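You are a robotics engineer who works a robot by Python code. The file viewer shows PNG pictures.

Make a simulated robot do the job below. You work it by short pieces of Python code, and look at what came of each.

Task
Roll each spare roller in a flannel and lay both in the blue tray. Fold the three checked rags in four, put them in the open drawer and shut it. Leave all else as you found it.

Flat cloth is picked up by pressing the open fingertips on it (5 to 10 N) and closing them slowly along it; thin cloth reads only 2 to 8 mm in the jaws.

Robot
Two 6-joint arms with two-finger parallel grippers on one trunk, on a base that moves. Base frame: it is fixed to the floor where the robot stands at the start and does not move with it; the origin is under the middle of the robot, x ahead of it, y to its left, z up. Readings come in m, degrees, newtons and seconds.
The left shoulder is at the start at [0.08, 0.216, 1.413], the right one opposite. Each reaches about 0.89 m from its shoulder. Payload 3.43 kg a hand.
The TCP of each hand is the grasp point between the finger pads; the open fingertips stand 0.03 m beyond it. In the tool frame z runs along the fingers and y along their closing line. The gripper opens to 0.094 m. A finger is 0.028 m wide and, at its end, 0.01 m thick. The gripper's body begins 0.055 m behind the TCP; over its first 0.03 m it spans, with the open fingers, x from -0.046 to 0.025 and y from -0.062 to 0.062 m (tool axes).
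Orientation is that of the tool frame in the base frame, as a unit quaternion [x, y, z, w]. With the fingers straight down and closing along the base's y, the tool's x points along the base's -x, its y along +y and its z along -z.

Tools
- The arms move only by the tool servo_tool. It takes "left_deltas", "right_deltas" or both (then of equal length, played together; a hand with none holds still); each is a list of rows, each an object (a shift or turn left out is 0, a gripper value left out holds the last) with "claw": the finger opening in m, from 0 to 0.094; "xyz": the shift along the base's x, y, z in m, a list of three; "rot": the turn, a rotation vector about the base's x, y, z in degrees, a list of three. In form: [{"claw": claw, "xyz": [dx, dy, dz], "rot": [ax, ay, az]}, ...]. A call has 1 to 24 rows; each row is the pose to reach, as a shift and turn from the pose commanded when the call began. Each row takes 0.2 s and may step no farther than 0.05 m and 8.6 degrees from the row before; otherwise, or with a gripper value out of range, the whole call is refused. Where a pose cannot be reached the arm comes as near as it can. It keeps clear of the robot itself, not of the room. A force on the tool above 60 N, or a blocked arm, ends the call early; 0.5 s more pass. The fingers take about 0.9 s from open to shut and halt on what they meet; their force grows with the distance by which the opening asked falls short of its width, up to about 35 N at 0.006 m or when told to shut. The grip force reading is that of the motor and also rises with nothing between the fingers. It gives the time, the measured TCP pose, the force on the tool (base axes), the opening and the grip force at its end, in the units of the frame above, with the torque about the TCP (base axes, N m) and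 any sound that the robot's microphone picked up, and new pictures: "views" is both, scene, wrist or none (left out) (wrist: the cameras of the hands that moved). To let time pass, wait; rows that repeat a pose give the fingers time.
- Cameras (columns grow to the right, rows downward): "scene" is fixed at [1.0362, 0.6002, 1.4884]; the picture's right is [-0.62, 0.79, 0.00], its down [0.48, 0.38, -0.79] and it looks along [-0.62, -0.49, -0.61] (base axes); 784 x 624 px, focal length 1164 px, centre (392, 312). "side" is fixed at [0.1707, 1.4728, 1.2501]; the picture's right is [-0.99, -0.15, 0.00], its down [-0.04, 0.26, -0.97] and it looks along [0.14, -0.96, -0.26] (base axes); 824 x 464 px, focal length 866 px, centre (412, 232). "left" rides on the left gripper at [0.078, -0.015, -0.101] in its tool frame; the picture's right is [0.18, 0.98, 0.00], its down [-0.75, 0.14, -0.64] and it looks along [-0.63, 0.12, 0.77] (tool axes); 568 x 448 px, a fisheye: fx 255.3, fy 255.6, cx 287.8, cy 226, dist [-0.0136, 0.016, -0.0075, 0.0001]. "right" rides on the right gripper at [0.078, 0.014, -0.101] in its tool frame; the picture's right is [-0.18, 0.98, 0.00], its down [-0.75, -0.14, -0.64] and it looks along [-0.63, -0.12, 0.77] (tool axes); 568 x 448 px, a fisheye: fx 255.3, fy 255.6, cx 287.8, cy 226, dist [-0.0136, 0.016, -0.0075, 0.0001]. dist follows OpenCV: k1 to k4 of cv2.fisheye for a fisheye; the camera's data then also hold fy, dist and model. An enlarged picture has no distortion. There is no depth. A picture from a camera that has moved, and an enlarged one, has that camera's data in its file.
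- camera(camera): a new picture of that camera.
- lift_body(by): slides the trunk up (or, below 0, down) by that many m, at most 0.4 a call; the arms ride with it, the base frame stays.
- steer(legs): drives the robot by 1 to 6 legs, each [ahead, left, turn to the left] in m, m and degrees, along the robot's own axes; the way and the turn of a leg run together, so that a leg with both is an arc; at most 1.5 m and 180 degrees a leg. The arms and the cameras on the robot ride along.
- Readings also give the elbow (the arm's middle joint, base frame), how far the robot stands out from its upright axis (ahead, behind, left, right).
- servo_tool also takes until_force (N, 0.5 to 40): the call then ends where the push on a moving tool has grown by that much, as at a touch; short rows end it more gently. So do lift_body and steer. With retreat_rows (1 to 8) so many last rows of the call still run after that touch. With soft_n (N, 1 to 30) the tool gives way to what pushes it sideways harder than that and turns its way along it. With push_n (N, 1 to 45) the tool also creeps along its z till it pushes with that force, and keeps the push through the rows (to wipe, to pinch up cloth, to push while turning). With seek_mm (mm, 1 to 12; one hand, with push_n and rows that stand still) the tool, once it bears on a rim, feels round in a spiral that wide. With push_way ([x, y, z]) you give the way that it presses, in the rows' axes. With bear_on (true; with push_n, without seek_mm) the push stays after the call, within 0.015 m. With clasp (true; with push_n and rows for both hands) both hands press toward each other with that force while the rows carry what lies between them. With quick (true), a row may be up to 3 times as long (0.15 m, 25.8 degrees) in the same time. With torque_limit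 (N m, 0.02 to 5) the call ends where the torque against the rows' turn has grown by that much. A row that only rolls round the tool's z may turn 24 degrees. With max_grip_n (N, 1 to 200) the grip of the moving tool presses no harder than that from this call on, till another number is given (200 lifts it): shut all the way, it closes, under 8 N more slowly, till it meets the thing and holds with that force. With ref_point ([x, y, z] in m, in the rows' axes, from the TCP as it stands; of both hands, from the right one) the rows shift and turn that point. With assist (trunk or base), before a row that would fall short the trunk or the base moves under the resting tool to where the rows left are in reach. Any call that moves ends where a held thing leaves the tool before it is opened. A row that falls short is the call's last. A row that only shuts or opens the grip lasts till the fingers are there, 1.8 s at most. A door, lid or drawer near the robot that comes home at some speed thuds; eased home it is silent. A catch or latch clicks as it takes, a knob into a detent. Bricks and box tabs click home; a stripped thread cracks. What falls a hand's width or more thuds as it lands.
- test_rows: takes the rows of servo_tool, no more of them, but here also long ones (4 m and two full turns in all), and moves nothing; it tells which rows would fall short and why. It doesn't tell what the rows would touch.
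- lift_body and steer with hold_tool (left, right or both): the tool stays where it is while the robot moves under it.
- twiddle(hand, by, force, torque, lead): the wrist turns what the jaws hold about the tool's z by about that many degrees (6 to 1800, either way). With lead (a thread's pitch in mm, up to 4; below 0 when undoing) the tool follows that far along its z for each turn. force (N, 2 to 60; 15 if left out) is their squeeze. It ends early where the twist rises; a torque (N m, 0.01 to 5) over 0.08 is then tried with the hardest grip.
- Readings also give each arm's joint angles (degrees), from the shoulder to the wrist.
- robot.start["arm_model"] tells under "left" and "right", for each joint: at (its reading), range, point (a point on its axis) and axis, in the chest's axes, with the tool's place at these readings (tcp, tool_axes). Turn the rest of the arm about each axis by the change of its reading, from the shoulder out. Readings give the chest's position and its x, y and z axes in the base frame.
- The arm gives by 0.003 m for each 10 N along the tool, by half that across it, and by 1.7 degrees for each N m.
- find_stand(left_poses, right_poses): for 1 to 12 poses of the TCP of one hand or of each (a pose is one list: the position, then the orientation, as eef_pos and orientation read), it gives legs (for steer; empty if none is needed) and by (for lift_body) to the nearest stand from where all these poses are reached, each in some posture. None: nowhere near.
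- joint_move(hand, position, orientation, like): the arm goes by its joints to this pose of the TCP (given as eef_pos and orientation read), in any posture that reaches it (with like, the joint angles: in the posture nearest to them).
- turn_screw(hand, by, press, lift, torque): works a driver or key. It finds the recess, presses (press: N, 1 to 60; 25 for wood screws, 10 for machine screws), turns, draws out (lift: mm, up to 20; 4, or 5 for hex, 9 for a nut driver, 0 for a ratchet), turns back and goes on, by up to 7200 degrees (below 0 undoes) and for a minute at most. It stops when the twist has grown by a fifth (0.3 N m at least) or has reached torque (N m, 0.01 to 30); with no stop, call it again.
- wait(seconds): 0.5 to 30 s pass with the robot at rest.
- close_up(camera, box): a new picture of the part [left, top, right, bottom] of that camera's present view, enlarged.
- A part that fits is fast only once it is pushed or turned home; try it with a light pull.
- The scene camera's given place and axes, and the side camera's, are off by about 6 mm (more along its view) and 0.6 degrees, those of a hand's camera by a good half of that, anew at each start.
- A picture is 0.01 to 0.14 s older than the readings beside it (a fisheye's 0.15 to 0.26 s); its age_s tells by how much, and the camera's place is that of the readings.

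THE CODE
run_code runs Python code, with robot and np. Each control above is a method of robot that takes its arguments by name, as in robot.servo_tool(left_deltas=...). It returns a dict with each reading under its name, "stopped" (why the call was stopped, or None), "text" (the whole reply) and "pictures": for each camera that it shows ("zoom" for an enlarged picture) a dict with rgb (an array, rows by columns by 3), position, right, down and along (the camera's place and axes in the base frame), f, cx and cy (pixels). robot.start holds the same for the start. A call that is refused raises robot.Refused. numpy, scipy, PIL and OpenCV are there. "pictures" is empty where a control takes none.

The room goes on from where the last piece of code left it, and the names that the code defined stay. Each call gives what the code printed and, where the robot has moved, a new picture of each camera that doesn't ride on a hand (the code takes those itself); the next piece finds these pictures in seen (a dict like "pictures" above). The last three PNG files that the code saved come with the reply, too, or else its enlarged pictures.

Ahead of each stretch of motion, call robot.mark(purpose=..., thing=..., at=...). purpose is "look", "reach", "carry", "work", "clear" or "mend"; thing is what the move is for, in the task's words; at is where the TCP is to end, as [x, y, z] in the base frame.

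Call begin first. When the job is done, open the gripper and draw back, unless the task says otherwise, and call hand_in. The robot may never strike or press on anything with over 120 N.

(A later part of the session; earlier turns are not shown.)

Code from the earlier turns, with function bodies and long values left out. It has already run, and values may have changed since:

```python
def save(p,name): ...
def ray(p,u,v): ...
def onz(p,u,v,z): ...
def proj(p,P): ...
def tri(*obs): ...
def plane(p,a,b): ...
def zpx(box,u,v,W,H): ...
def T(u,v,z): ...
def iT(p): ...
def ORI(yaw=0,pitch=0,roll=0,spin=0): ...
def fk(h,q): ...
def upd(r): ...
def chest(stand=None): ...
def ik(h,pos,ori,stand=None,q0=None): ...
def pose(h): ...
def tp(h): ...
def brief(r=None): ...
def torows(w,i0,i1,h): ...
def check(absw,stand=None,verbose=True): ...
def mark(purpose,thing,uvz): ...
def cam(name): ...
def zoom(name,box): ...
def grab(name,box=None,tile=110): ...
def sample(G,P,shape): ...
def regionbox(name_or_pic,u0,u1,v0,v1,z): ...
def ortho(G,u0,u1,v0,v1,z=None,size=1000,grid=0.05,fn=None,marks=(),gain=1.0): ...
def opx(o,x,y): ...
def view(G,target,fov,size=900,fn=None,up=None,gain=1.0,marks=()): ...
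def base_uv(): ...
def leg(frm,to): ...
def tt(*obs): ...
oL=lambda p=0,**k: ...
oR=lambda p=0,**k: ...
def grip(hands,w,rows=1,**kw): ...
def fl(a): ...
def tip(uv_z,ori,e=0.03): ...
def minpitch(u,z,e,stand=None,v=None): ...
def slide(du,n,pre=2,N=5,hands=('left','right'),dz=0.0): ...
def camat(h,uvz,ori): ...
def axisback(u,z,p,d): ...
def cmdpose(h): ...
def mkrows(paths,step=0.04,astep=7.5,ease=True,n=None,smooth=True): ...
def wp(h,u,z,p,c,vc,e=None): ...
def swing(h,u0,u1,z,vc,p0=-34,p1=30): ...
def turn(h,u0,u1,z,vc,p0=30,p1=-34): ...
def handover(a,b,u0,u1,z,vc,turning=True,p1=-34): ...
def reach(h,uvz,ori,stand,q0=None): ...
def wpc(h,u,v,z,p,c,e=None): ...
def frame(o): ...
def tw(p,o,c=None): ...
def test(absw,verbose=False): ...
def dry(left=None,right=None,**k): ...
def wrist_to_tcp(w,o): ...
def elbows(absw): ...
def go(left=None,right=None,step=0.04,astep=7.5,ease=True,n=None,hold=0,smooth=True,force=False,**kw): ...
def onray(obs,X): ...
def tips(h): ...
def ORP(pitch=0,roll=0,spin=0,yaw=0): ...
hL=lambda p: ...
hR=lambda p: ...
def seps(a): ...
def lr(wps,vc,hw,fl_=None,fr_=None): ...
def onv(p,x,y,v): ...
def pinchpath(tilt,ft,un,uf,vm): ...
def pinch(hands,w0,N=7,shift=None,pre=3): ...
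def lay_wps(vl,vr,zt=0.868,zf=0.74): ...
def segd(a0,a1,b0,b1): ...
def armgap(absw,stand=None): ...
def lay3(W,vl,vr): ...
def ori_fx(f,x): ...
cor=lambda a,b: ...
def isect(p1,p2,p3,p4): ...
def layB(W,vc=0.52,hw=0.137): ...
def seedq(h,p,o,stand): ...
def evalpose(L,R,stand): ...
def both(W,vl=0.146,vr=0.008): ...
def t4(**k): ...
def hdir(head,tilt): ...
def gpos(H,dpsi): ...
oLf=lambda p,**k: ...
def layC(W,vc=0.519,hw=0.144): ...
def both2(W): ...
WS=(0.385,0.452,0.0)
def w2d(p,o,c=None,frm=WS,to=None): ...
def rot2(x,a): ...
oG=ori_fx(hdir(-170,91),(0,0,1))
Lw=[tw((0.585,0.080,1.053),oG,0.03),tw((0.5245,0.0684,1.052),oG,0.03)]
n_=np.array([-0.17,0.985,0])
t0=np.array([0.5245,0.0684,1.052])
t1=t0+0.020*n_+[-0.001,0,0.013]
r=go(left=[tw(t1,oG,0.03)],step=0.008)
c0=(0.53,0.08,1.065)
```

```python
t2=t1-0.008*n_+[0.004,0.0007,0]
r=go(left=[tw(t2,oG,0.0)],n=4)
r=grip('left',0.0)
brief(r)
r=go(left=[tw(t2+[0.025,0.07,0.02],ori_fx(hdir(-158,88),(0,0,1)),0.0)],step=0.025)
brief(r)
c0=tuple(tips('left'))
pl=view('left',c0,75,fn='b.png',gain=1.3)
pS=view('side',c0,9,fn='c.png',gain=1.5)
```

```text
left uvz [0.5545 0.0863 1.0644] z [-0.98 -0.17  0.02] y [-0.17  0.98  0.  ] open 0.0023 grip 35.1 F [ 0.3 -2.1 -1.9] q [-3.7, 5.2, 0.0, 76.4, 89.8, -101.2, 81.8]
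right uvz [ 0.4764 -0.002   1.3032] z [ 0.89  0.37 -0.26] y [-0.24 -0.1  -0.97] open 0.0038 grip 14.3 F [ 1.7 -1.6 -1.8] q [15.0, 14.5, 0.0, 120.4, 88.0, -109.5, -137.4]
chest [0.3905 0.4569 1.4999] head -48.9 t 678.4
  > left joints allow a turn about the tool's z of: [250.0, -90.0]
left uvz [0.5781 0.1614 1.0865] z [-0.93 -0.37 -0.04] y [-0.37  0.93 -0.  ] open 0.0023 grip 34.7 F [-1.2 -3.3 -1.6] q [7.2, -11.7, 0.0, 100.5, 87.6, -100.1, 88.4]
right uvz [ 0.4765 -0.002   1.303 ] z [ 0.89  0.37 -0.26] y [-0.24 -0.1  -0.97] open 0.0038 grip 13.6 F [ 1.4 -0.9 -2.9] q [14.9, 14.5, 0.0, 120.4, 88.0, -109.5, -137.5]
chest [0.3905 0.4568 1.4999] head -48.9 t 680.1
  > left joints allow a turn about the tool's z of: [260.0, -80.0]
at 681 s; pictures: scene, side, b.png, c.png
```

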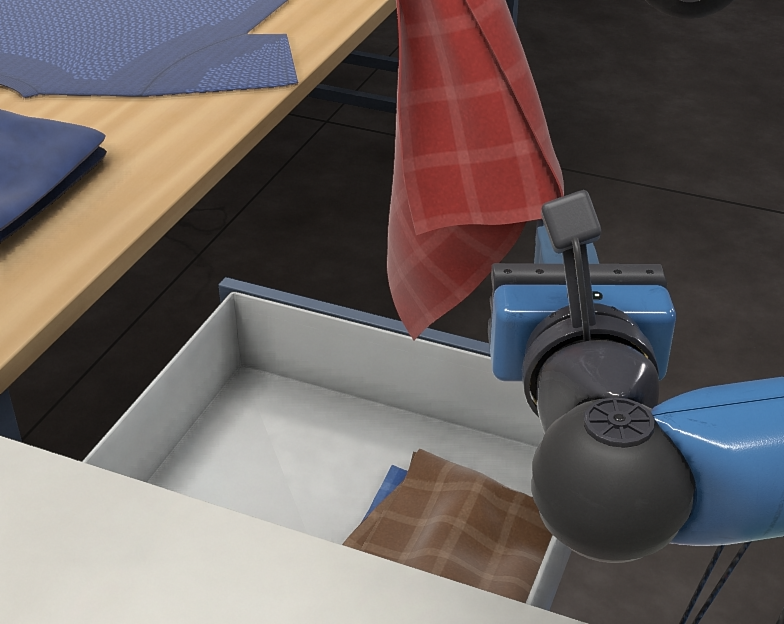

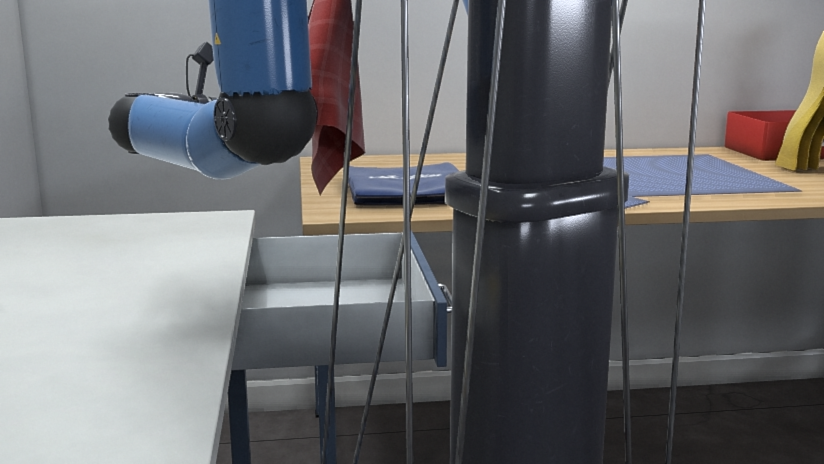

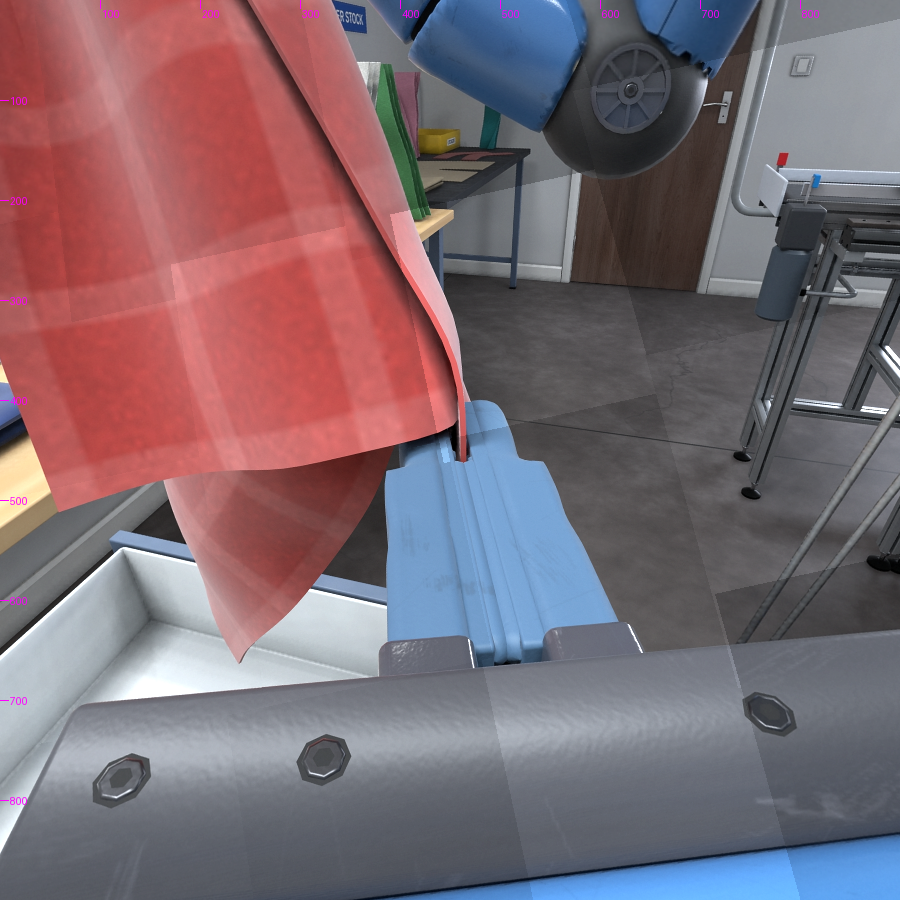

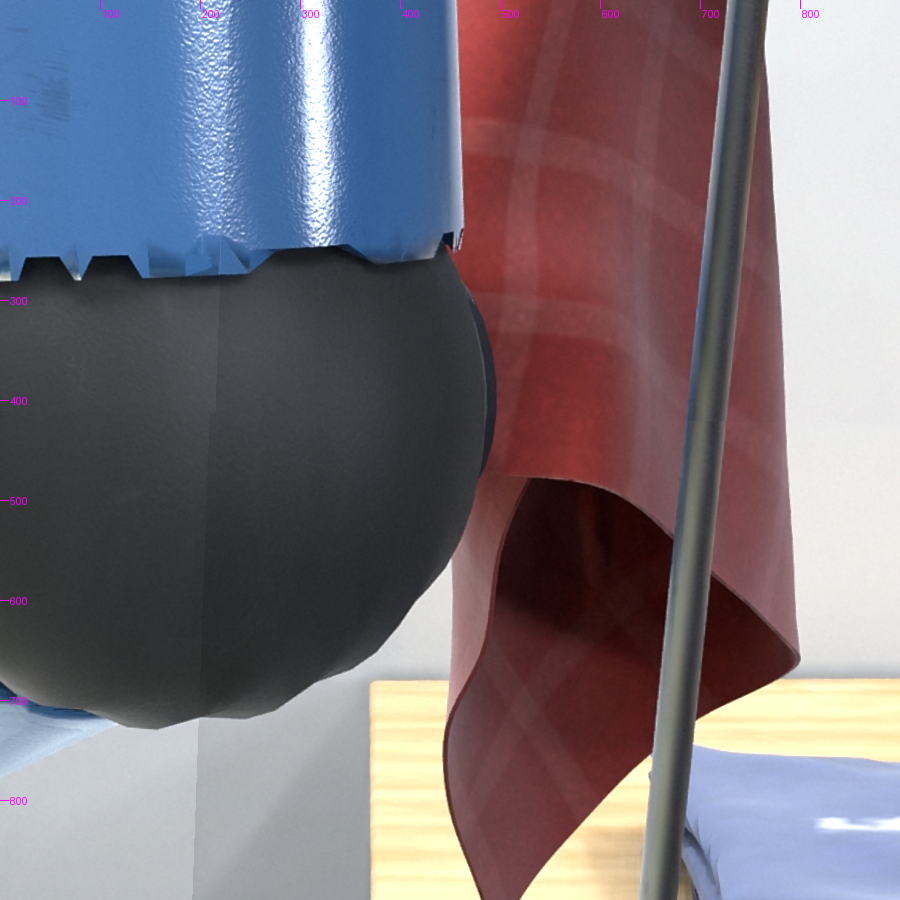

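```python
Lp=[((0.785,0.525,1.125),ori_fx(hdir(-88,68),(0,0,1))),((0.86,0.595,1.175),ORI(pitch=24,roll=-36,spin=90)),((0.92,0.659,1.20),ORI(pitch=36,roll=-3,spin=90))]
Rp=[((0.855,0.365,1.28),ORI(yaw=65,pitch=66,spin=90)),((0.885,0.372,1.235),ORI(yaw=32,pitch=50,spin=90)),((0.92,0.390,1.14),ORI(pitch=28,roll=4,spin=90))]
Lw=[w2d(p,o) for p,o in Lp];Rw=[w2d(p,o) for p,o in Rp]
A=mkrows(dict(left=Lw,right=Rw),0.025,6)
print(test(A)['text']);check(A);elbows(A);print(armgap(A))
print([round(float(np.linalg.norm((a[0]+0.03*frame(a[1])[0])-(b_[0]+0.03*frame(b_[1])[0]))),3) for a,b_ in zip(A['left'],A['right'])])
```

```text
every row is in reach
left rows 18 maxerr 0.0 bad [] qmin [   0.4  -11.6    0.   100.4    2.8 -112.2   88.3] qmax [  14.4   10.6    0.   135.2   87.6 -100.1  111.1] maxdq 6.0
right rows 18 maxerr 0.0 bad [] qmin [ -22.2    4.     0.   120.3   -7.2 -109.5 -137.5] qmax [ 15.   14.5   0.  143.   88.  -98.5 -70.5] maxdq 8.0
left elbow radius [0.215, 0.216, 0.218, 0.223, 0.23, 0.237, 0.241, 0.247, 0.252, 0.257, 0.261, 0.265, 0.271, 0.276, 0.28, 0.283, 0.284, 0.284, 0.283]
right elbow radius [0.32, 0.316, 0.307, 0.298, 0.289, 0.281, 0.274, 0.269, 0.263, 0.258, 0.254, 0.251, 0.25, 0.25, 0.25, 0.25, 0.251, 0.253, 0.254]
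[0.29, 0.286, 0.28, 0.276, 0.271, 0.269, 0.267, 0.264, 0.261, 0.259, 0.259, 0.258, 0.259, 0.261, 0.263, 0.266, 0.27, 0.275, 0.276]
[0.257, 0.253, 0.245, 0.24, 0.235, 0.232, 0.229, 0.227, 0.226, 0.226, 0.228, 0.232, 0.236, 0.241, 0.247, 0.253, 0.262, 0.271, 0.276]
at 681 s; pictures: scene, side
```

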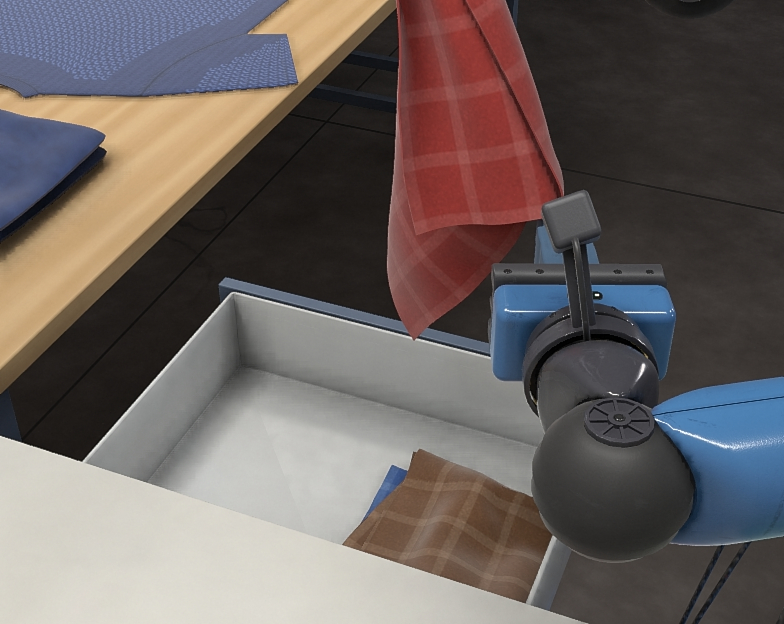

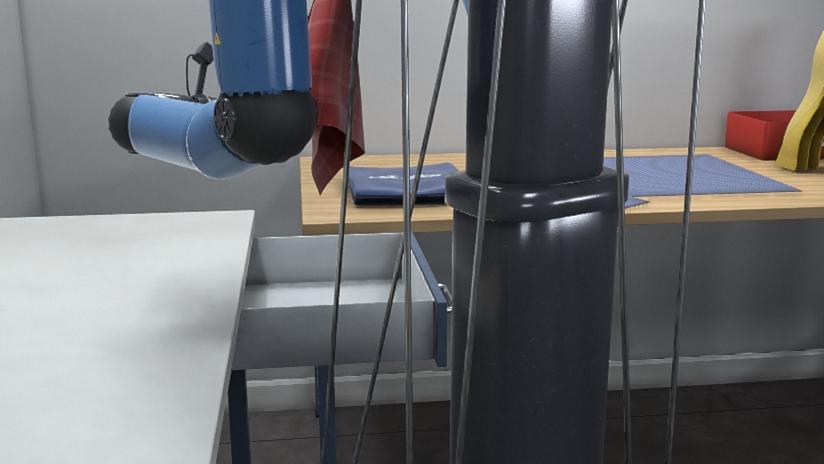

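```python
mark('mend','red checked rag',Lw[-1][0])
r=go(left=Lw,right=Rw,step=0.025,astep=6,max_grip_n=200)
brief(r)
mid=(tips('left')+tips('right'))/2
pl=view('left',tuple(mid-[0,0,0.12]),110,fn='a.png',gain=1.2)
pr=view('right',tuple(mid-[0,0,0.10]),100,fn='b.png',gain=1.2)
pS=view('side',tuple(mid-[0,0,0.12]),22,fn='c.png',gain=1.4)
```

```text
left uvz [0.7973 0.0778 1.224 ] z [ 0.21 -0.55 -0.81] y [-0.37  0.72 -0.59] open 0.0023 grip 34.9 F [-5.2 -1.3 -2.5] q [0.4, 10.4, 0.0, 134.7, 2.8, -108.7, 92.4]
right uvz [ 0.5527 -0.0399  1.1671] z [ 0.26 -0.4  -0.88] y [-0.34  0.82 -0.47] open 0.0038 grip 14.3 F [ 2.4 -0.6 -0.6] q [-22.2, 12.7, 0.0, 121.1, -6.9, -106.1, -70.3]
chest [0.3904 0.4571 1.4999] head -48.9 t 685.2
  > left joints allow a turn about the tool's z of: [260.0, -80.0]
  > right joints allow a turn about the tool's z of: [240.0, -100.0]
at 686 s; pictures: scene, side, a.png, b.png, c.png
```

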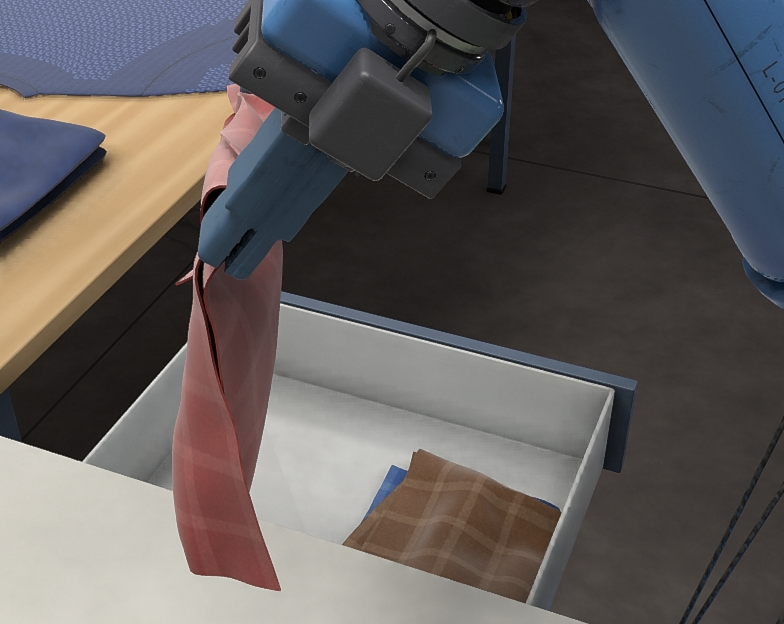

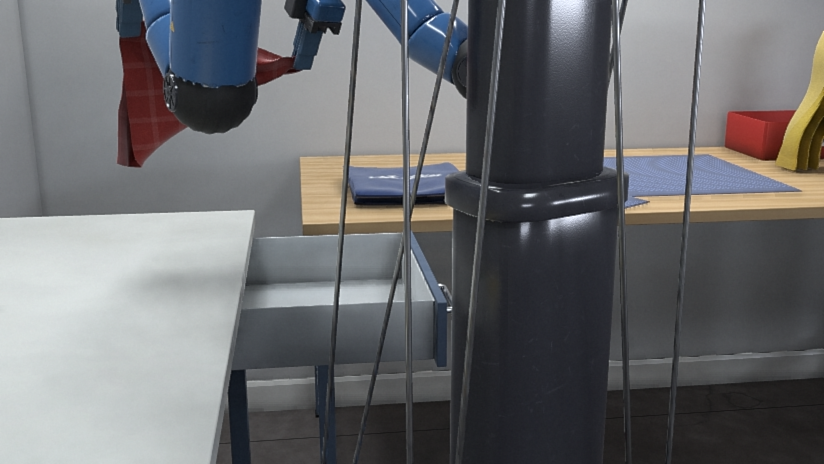

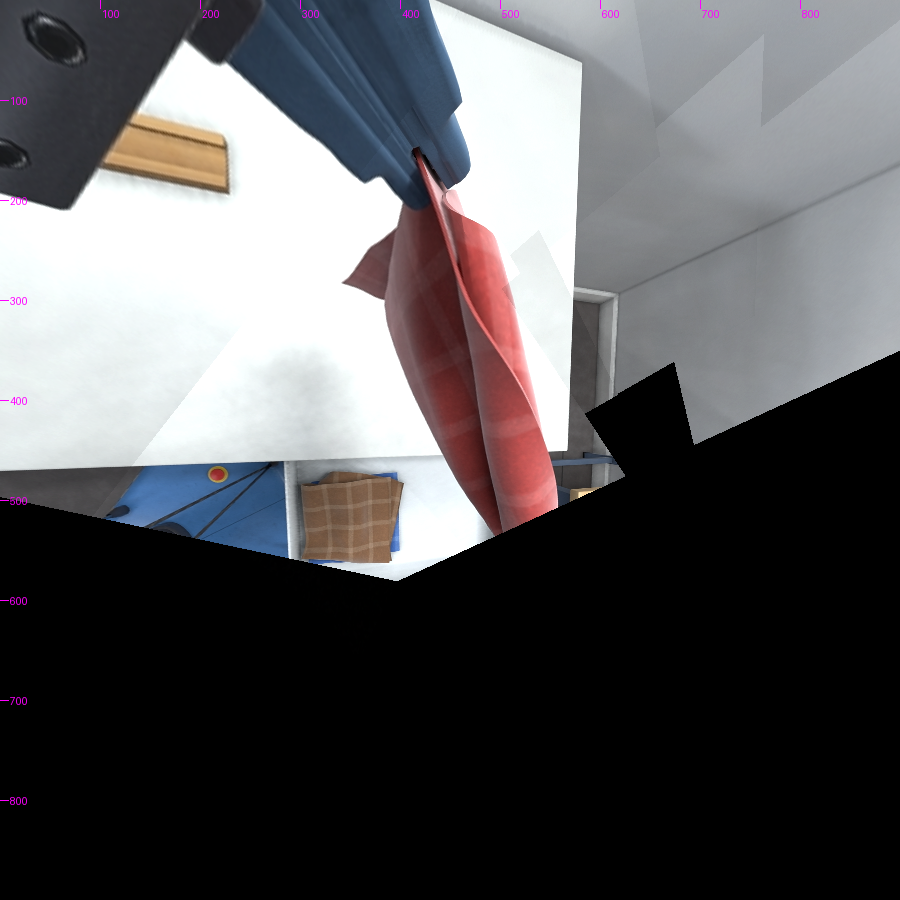

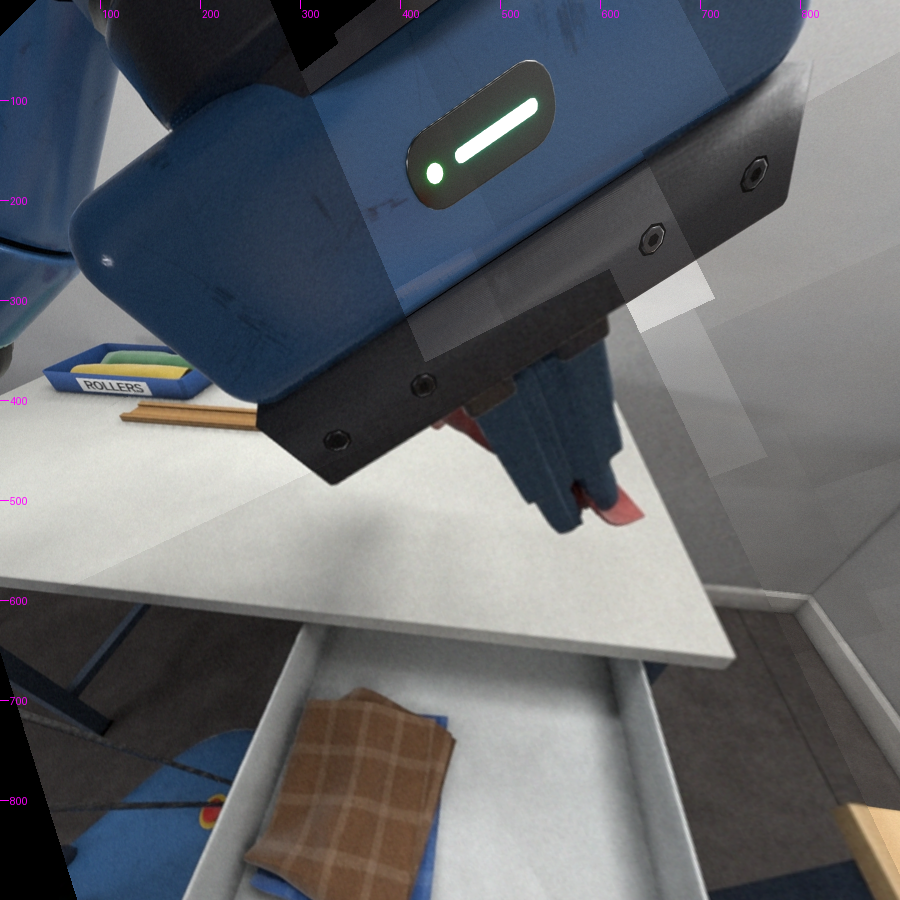

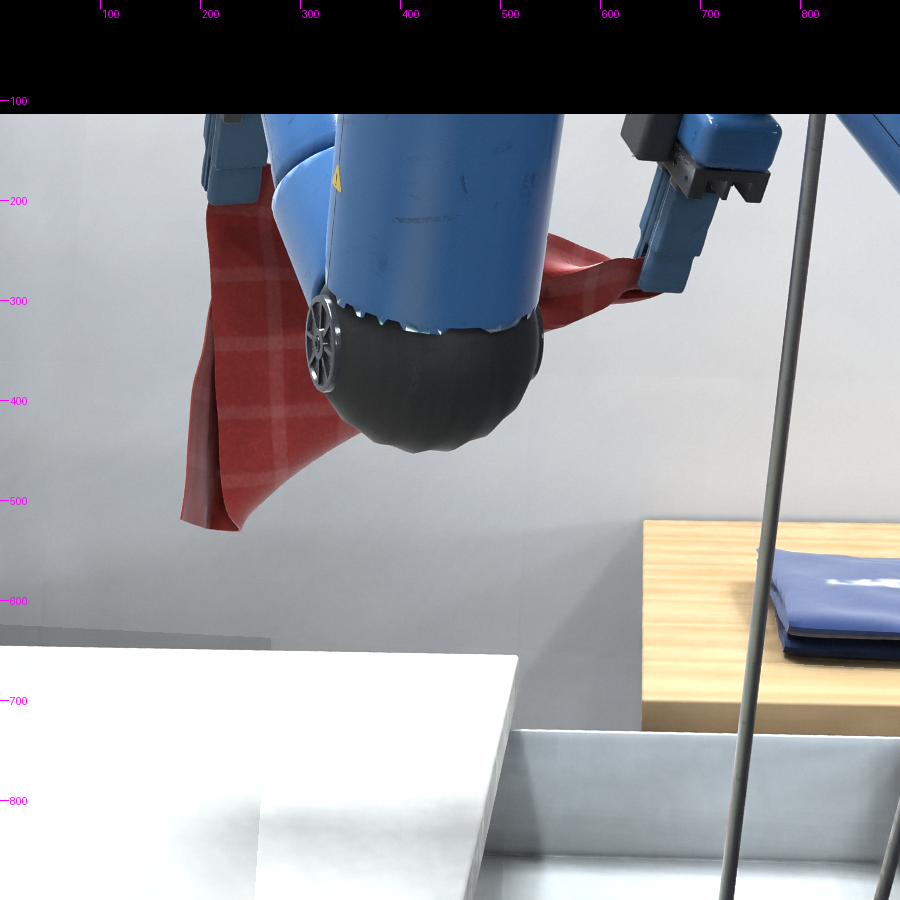

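```python
c0=tuple(tips('left'))
pl=view('left',c0,35,fn='a.png',gain=1.3)
ps=view('scene',tuple(tips('left')-[0,0,0.02]),9,fn='b.png',gain=1.4)
```

```text
at 686 s; pictures: a.png, b.png
```

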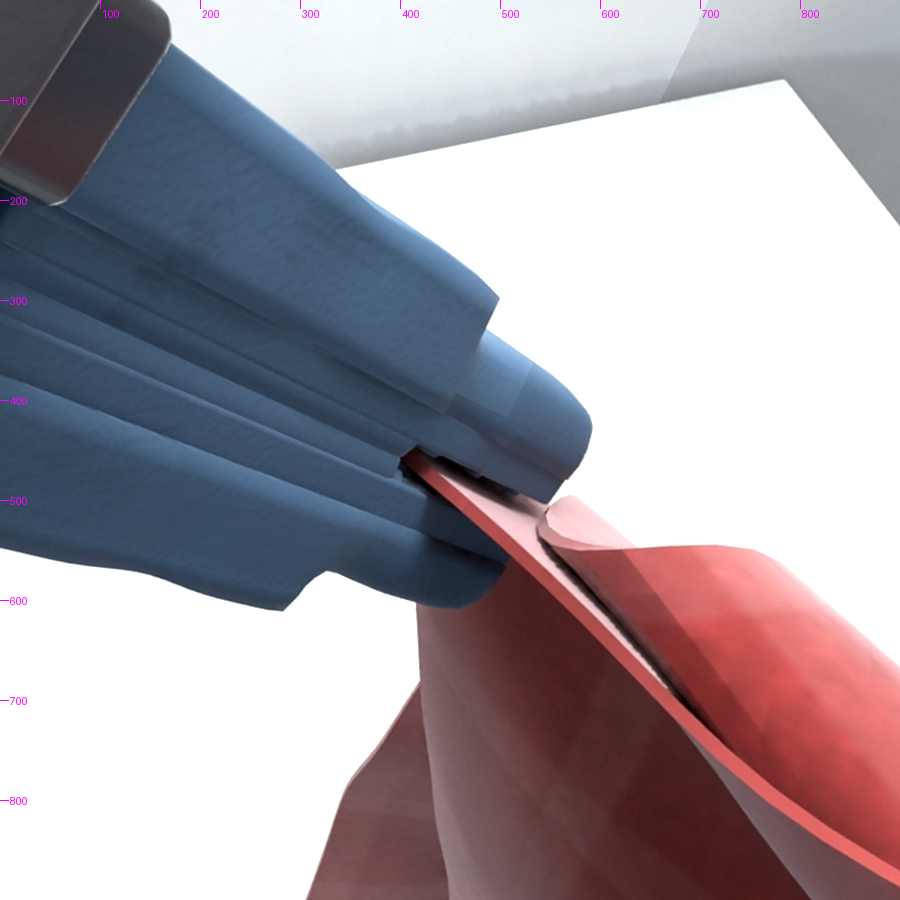

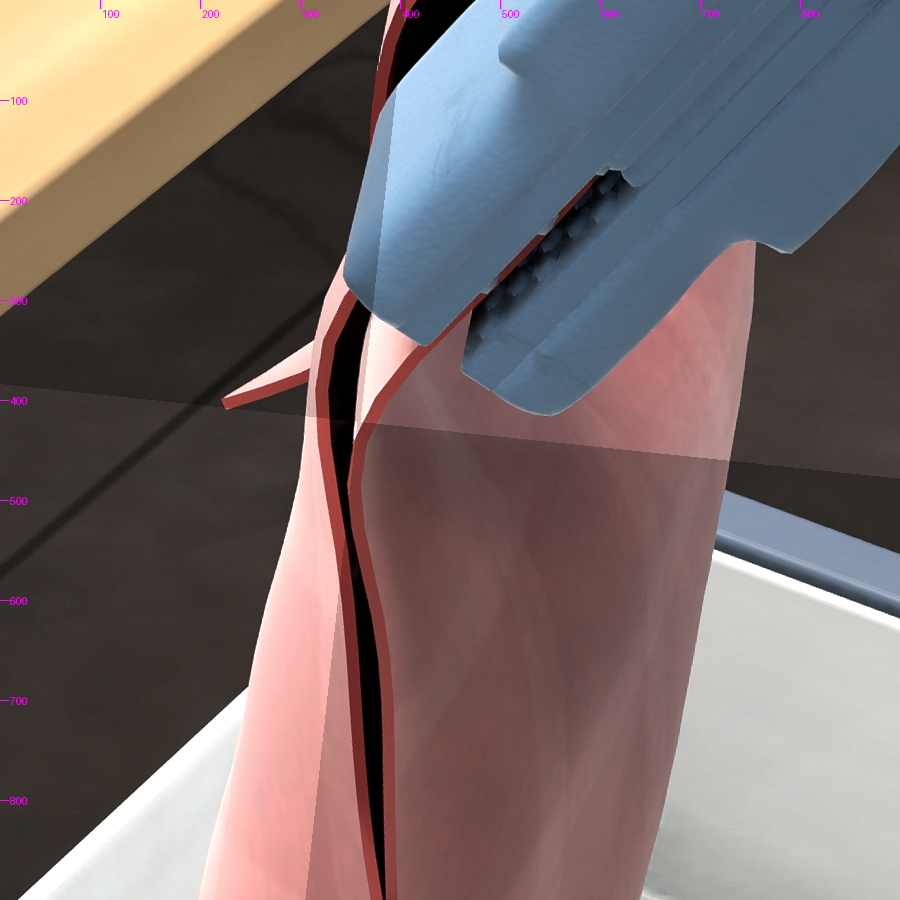

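```python
r=upd(robot.servo_tool(left_deltas=[{'claw':0.0}]*3,max_grip_n=3))
brief(r)
pl=view('left',c0,35,fn='a.png',gain=1.3)
```

```text
left uvz [0.7973 0.0784 1.2236] z [ 0.21 -0.55 -0.8 ] y [-0.37  0.72 -0.59] open 0.0023 grip 4.0 F [-2.1 -0.5 -1.6] q [0.4, 10.2, 0.0, 134.8, 2.7, -108.7, 92.3]
right uvz [ 0.5518 -0.0398  1.1665] z [ 0.26 -0.4  -0.88] y [-0.34  0.82 -0.47] open 0.0038 grip 13.7 F [ 0.  -1.3 -1.6] q [-22.2, 12.6, 0.0, 121.2, -7.0, -106.1, -70.4]
chest [0.3906 0.457  1.4999] head -48.9 t 686.7
  > left joints allow a turn about the tool's z of: [260.0, -80.0]
at 689 s; pictures: scene, side, a.png
```

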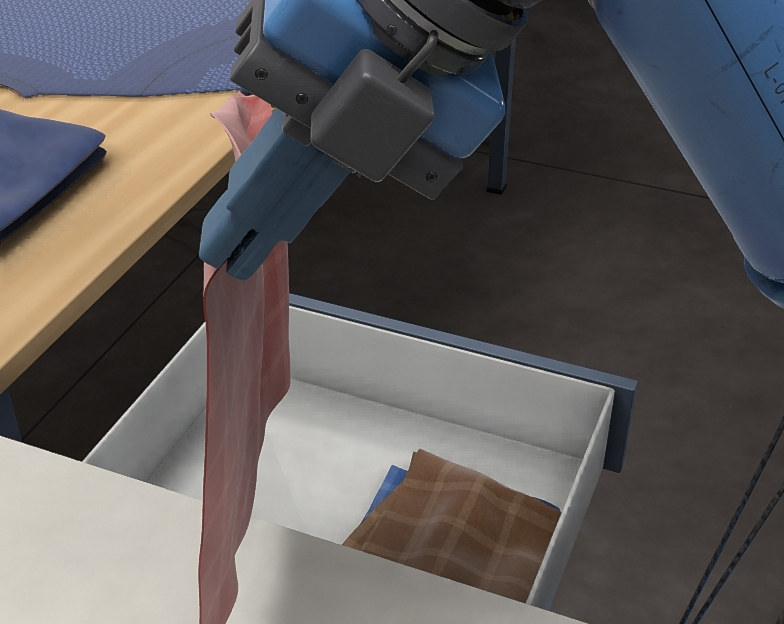

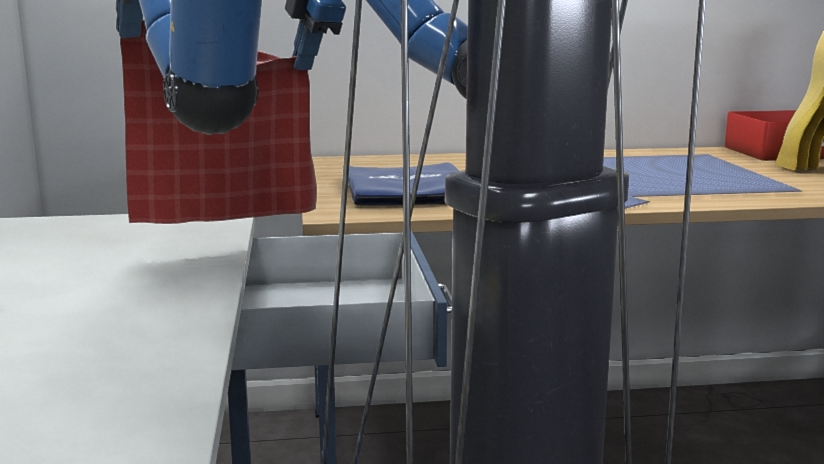

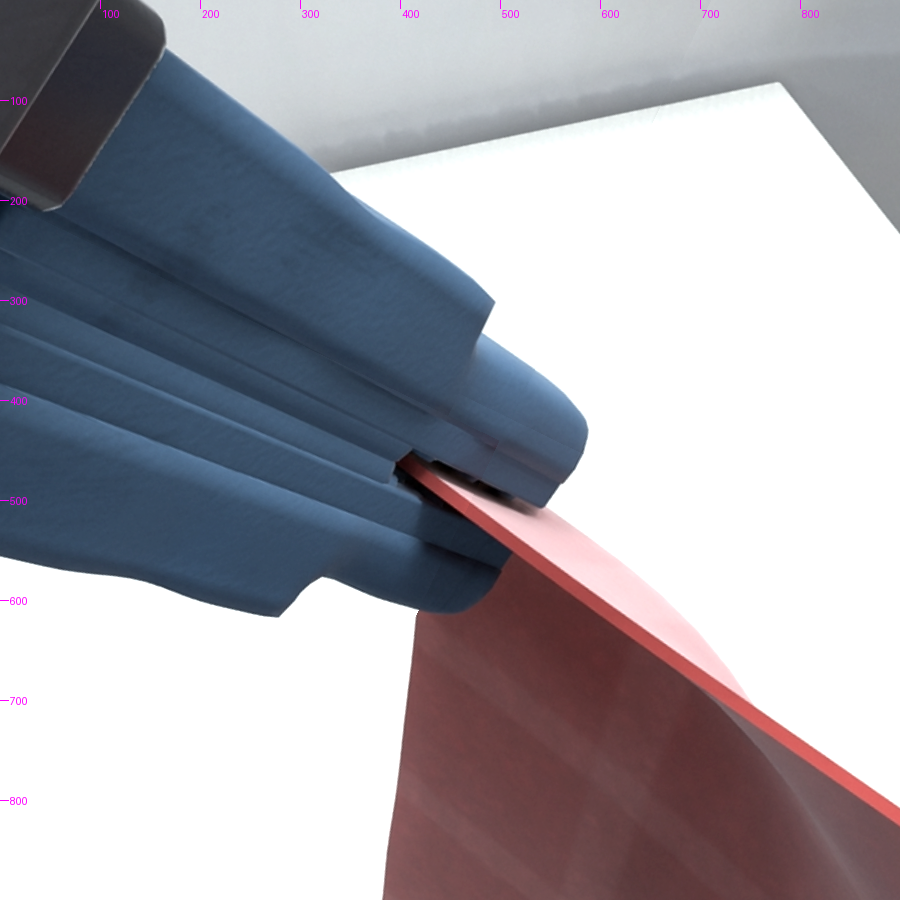

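```python
mid=(tips('left')+tips('right'))/2
pS=view('side',tuple(mid-[0,0,0.13]),19,fn='c.png',gain=1.5)
pr=view('right',tuple(tips('right')-[0,0,0.08]),80,fn='b.png',gain=1.2)
pl=view('left',tuple(tips('left')-[0.05,0.02,0.15]),80,fn='a.png',gain=1.2)
print(tips('left'),tips('right'))
```

```text
[0.8037 0.0617 1.1995] [ 0.5595 -0.0517  1.1401]
at 692 s; pictures: c.png, b.png, a.png
```

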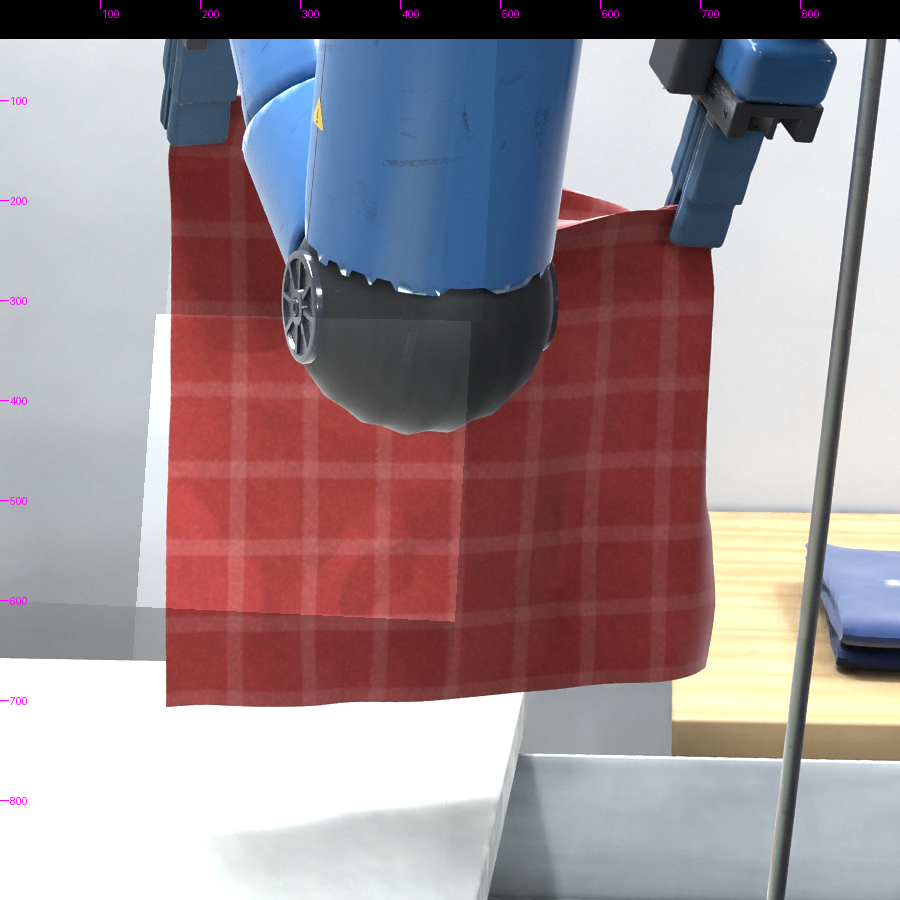

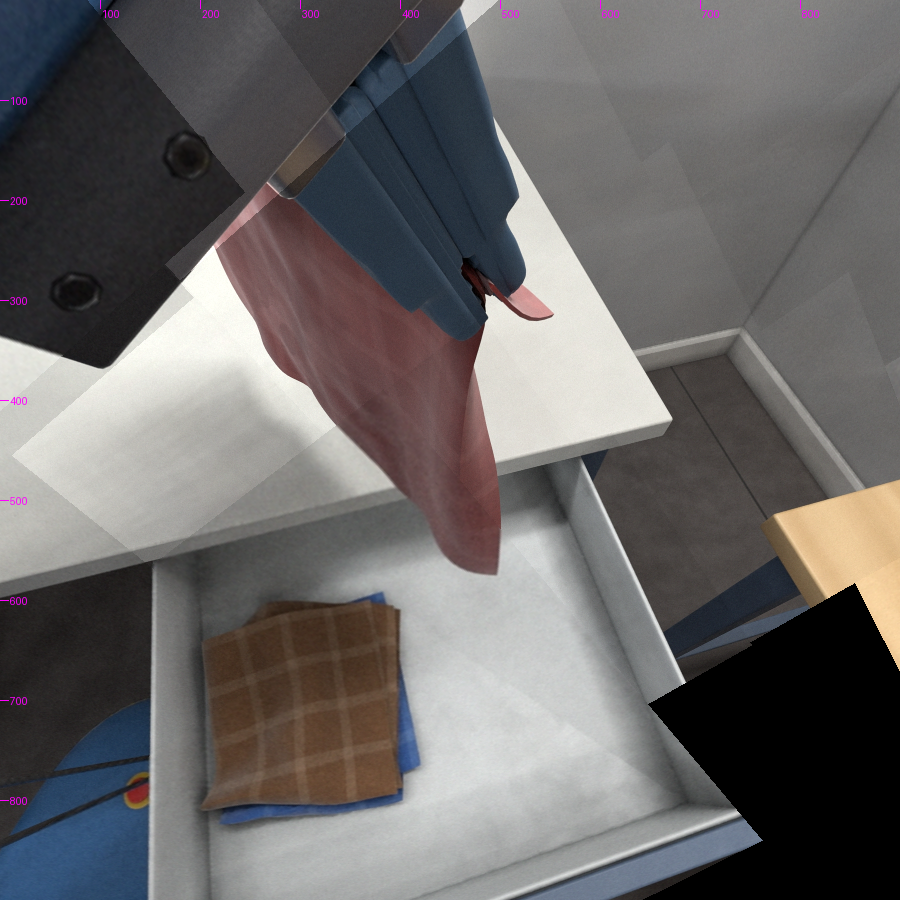

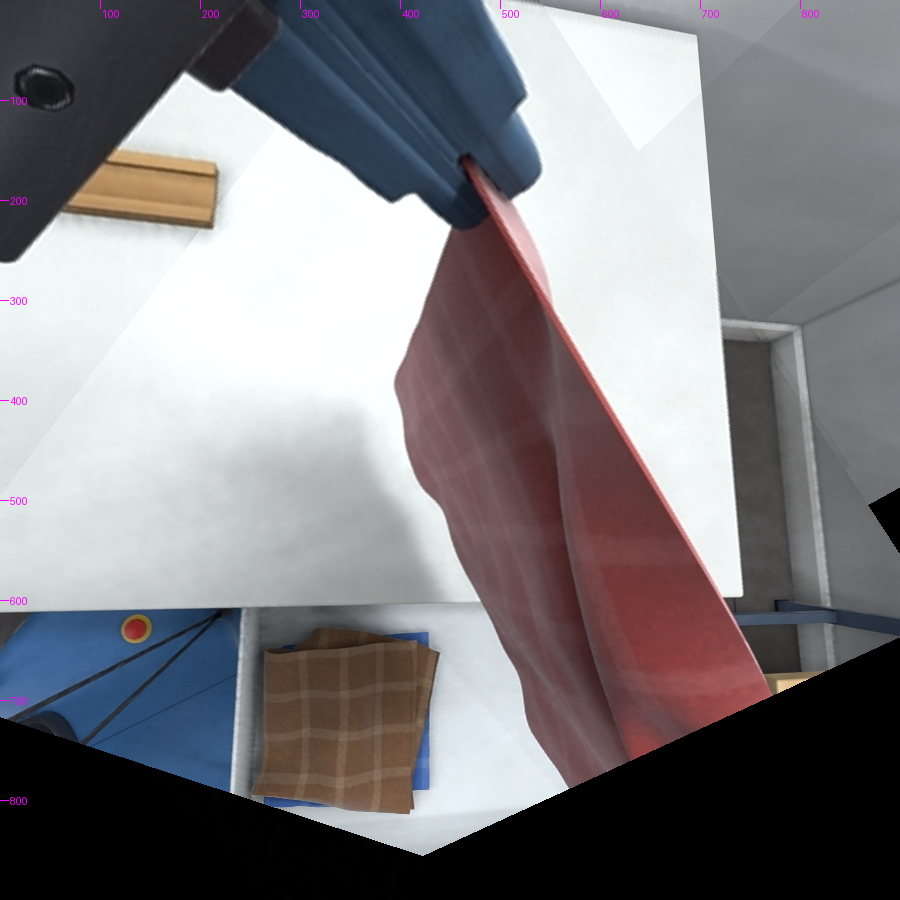

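```python
r=upd(robot.servo_tool(left_deltas=[{'claw':0.0}],max_grip_n=200))
mark('mend','red checked rag',(0.92,0.52,1.2))
r=upd(robot.steer(legs=[leg(base_uv(),WS)]))
brief(r);print(base_uv(),tips('left'),tips('right'))
mid=(tips('left')+tips('right'))/2
pr=view('right',tuple(tips('right')-[0,0,0.12]),80,fn='b.png',gain=1.2)
pl=view('left',tuple(tips('left')-[0.0,0.05,0.15]),80,fn='a.png',gain=1.2)
```

```text
left uvz [0.8999 0.6613 1.2236] z [ 0.59 -0.04 -0.81] y [-0.81 -0.03 -0.59] open 0.002 grip 34.9 F [-0.   0.3 -0.6] q [0.4, 10.3, 0.0, 134.7, 2.8, -108.7, 92.3]
right uvz [0.9045 0.389  1.1666] z [ 0.47  0.07 -0.88] y [-0.88  0.03 -0.47] open 0.0038 grip 14.4 F [ 0.5 -0.2 -1.2] q [-22.2, 12.5, 0.0, 121.3, -7.0, -106.2, -70.4]
chest [0.3859 0.4497 1.4999] head 16.3 t 696.3
[0.3831 0.4509 0.1   ] [0.9176 0.6601 1.1994] [0.9186 0.391  1.1402]
at 697 s; pictures: scene, side, b.png, a.png
```

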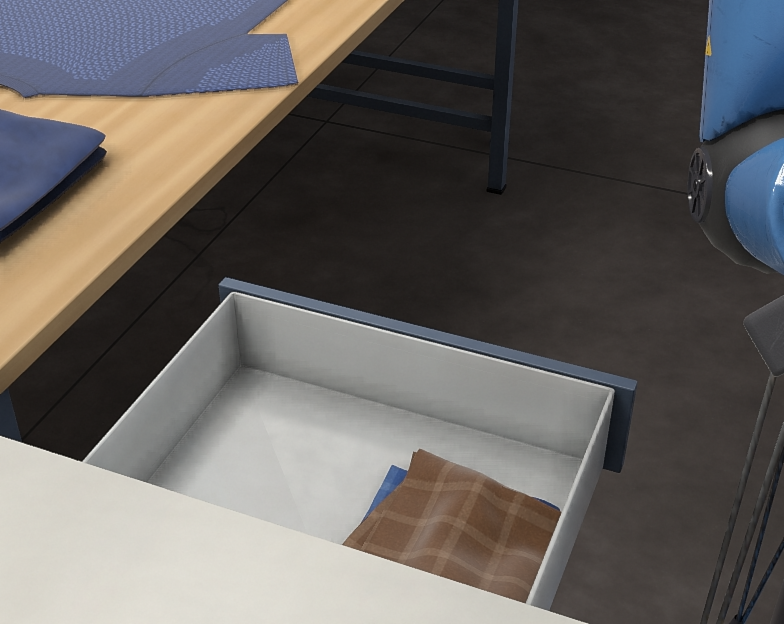

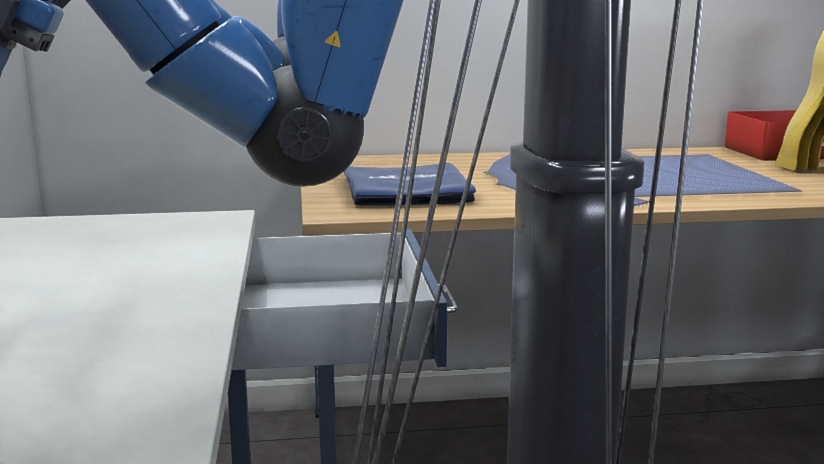

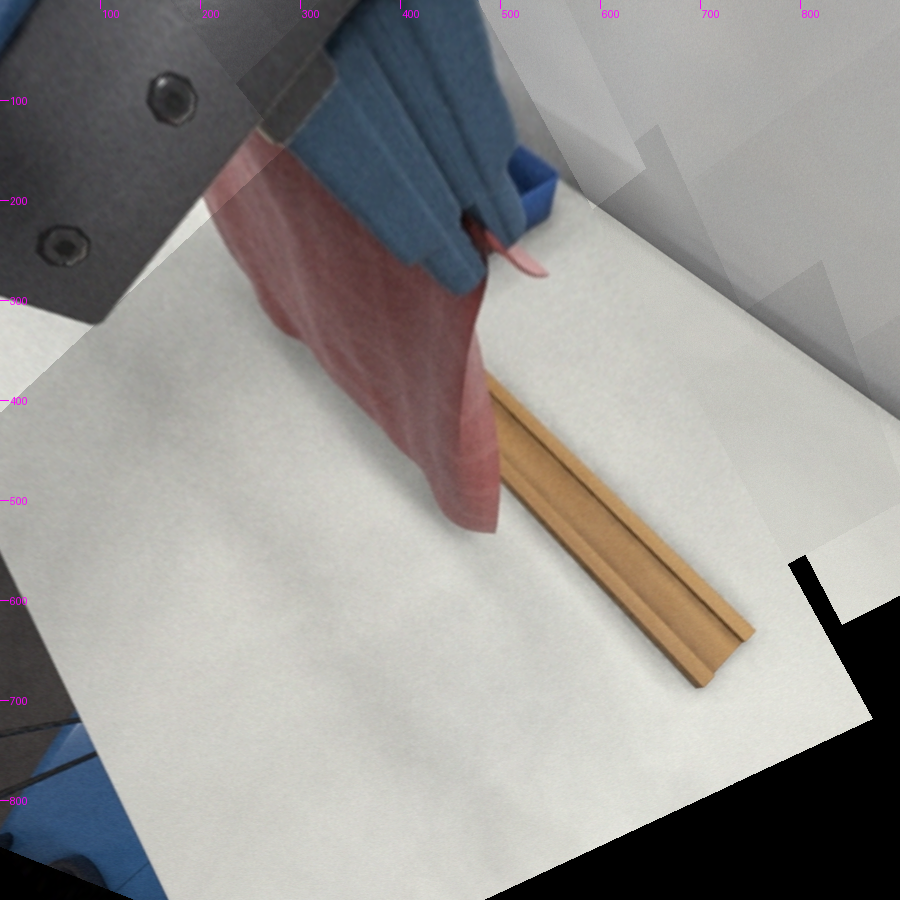

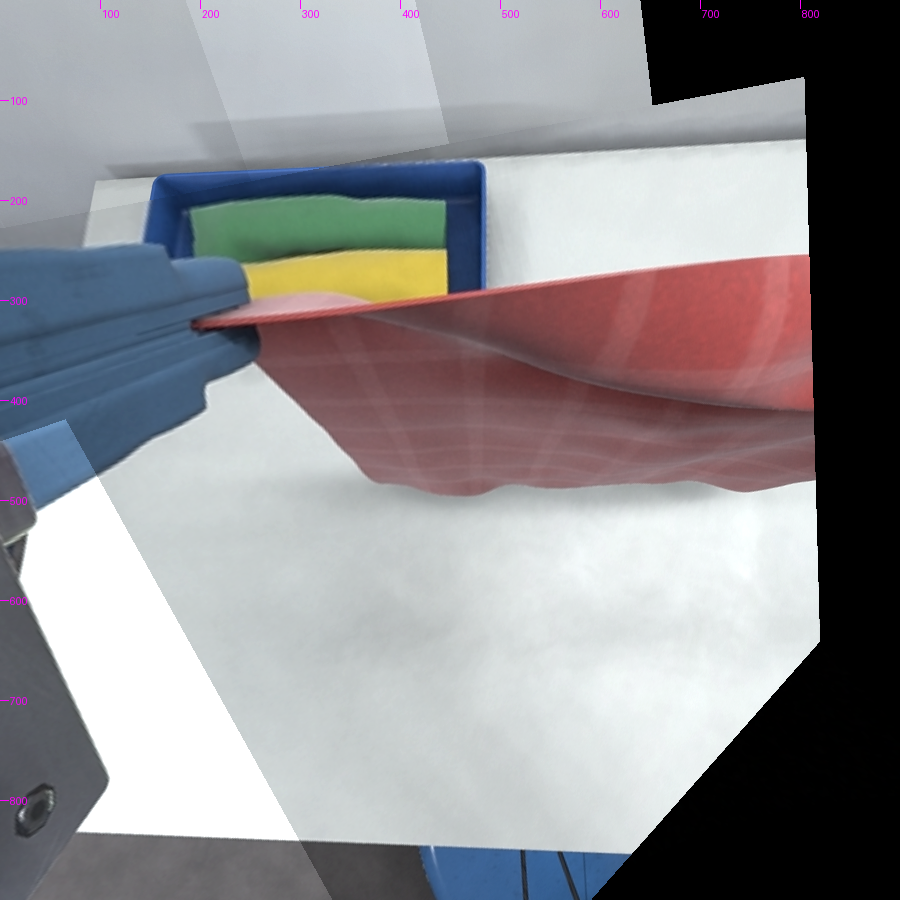

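```python
def layD(W,vl=0.66,vr=0.389):
    return dict(left=[tw((ul,vl,zl),ORI(pitch=pl_,roll=-2,spin=90)) for ul,zl,pl_,ur,zr,pr_ in W],right=[tw((ur,vr,zr),ORI(pitch=pr_,roll=3,spin=90)) for ul,zl,pl_,ur,zr,pr_ in W])
W=[(0.95,1.16,30,0.95,1.10,26),(0.92,1.137,28,0.922,1.077,24),(0.862,1.11,25,0.872,1.051,22),(0.785,1.053,21,0.80,0.995,19),(0.69,0.972,14,0.715,0.917,14)]
A=mkrows(layD(W),0.025,6)
print(test(A)['text']);check(A);elbows(A);print(armgap(A))
mark('mend','red checked rag',(0.70,0.52,0.97))
r=go(**layD(W[:4]),step=0.025)
brief(r)
pr=view('right',(0.87,0.42,0.87),70,fn='b.png',gain=1.2)
pl=view('left',(0.87,0.58,0.87),80,fn='a.png',gain=1.2)
```

```text
every row is in reach
left rows 16 maxerr 0.0 bad [] qmin [   0.   -30.1    0.   122.8    2.  -108.8   89.7] qmax [  0.6  13.7   0.  135.6   2.8 -88.4  92.3] maxdq 5.6
right rows 16 maxerr 0.0 bad [] qmin [ -36.4  -18.6    0.   110.5   -7.  -106.1  -71.2] qmax [-20.5  14.6   0.  121.2  -6.  -83.6 -53. ] maxdq 5.0
left elbow radius [0.282, 0.289, 0.295, 0.293, 0.278, 0.265, 0.253, 0.242, 0.232, 0.224, 0.218, 0.216, 0.215, 0.216, 0.219, 0.223, 0.225]
right elbow radius [0.254, 0.258, 0.262, 0.26, 0.25, 0.242, 0.236, 0.232, 0.229, 0.229, 0.231, 0.235, 0.24, 0.246, 0.253, 0.26, 0.264]
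[0.275, 0.277, 0.277, 0.276, 0.277, 0.277, 0.276, 0.276, 0.276, 0.276, 0.276, 0.276, 0.276, 0.276, 0.277, 0.276, 0.277]
left uvz [0.7736 0.6609 1.0815] z [ 0.36 -0.03 -0.93] y [-0.93 -0.02 -0.36] open 0.002 grip 35.7 F [ 0.8  0.5 -0.5] q [0.3, -14.7, 0.0, 135.8, 2.2, -99.8, 90.8]
right uvz [0.7891 0.388  1.0236] z [ 0.33  0.05 -0.94] y [-0.94  0.02 -0.33] open 0.0038 grip 14.2 F [ 0.9  0.8 -1.3] q [-29.1, -8.4, 0.0, 119.7, -6.9, -93.0, -61.5]
chest [0.3851 0.4503 1.4999] head 16.3 t 699.5
  > left joints allow a turn about the tool's z of: [260.0, -80.0]
  > right joints allow a turn about the tool's z of: [230.0, -110.0]
at 700 s; pictures: scene, side, b.png, a.png
```

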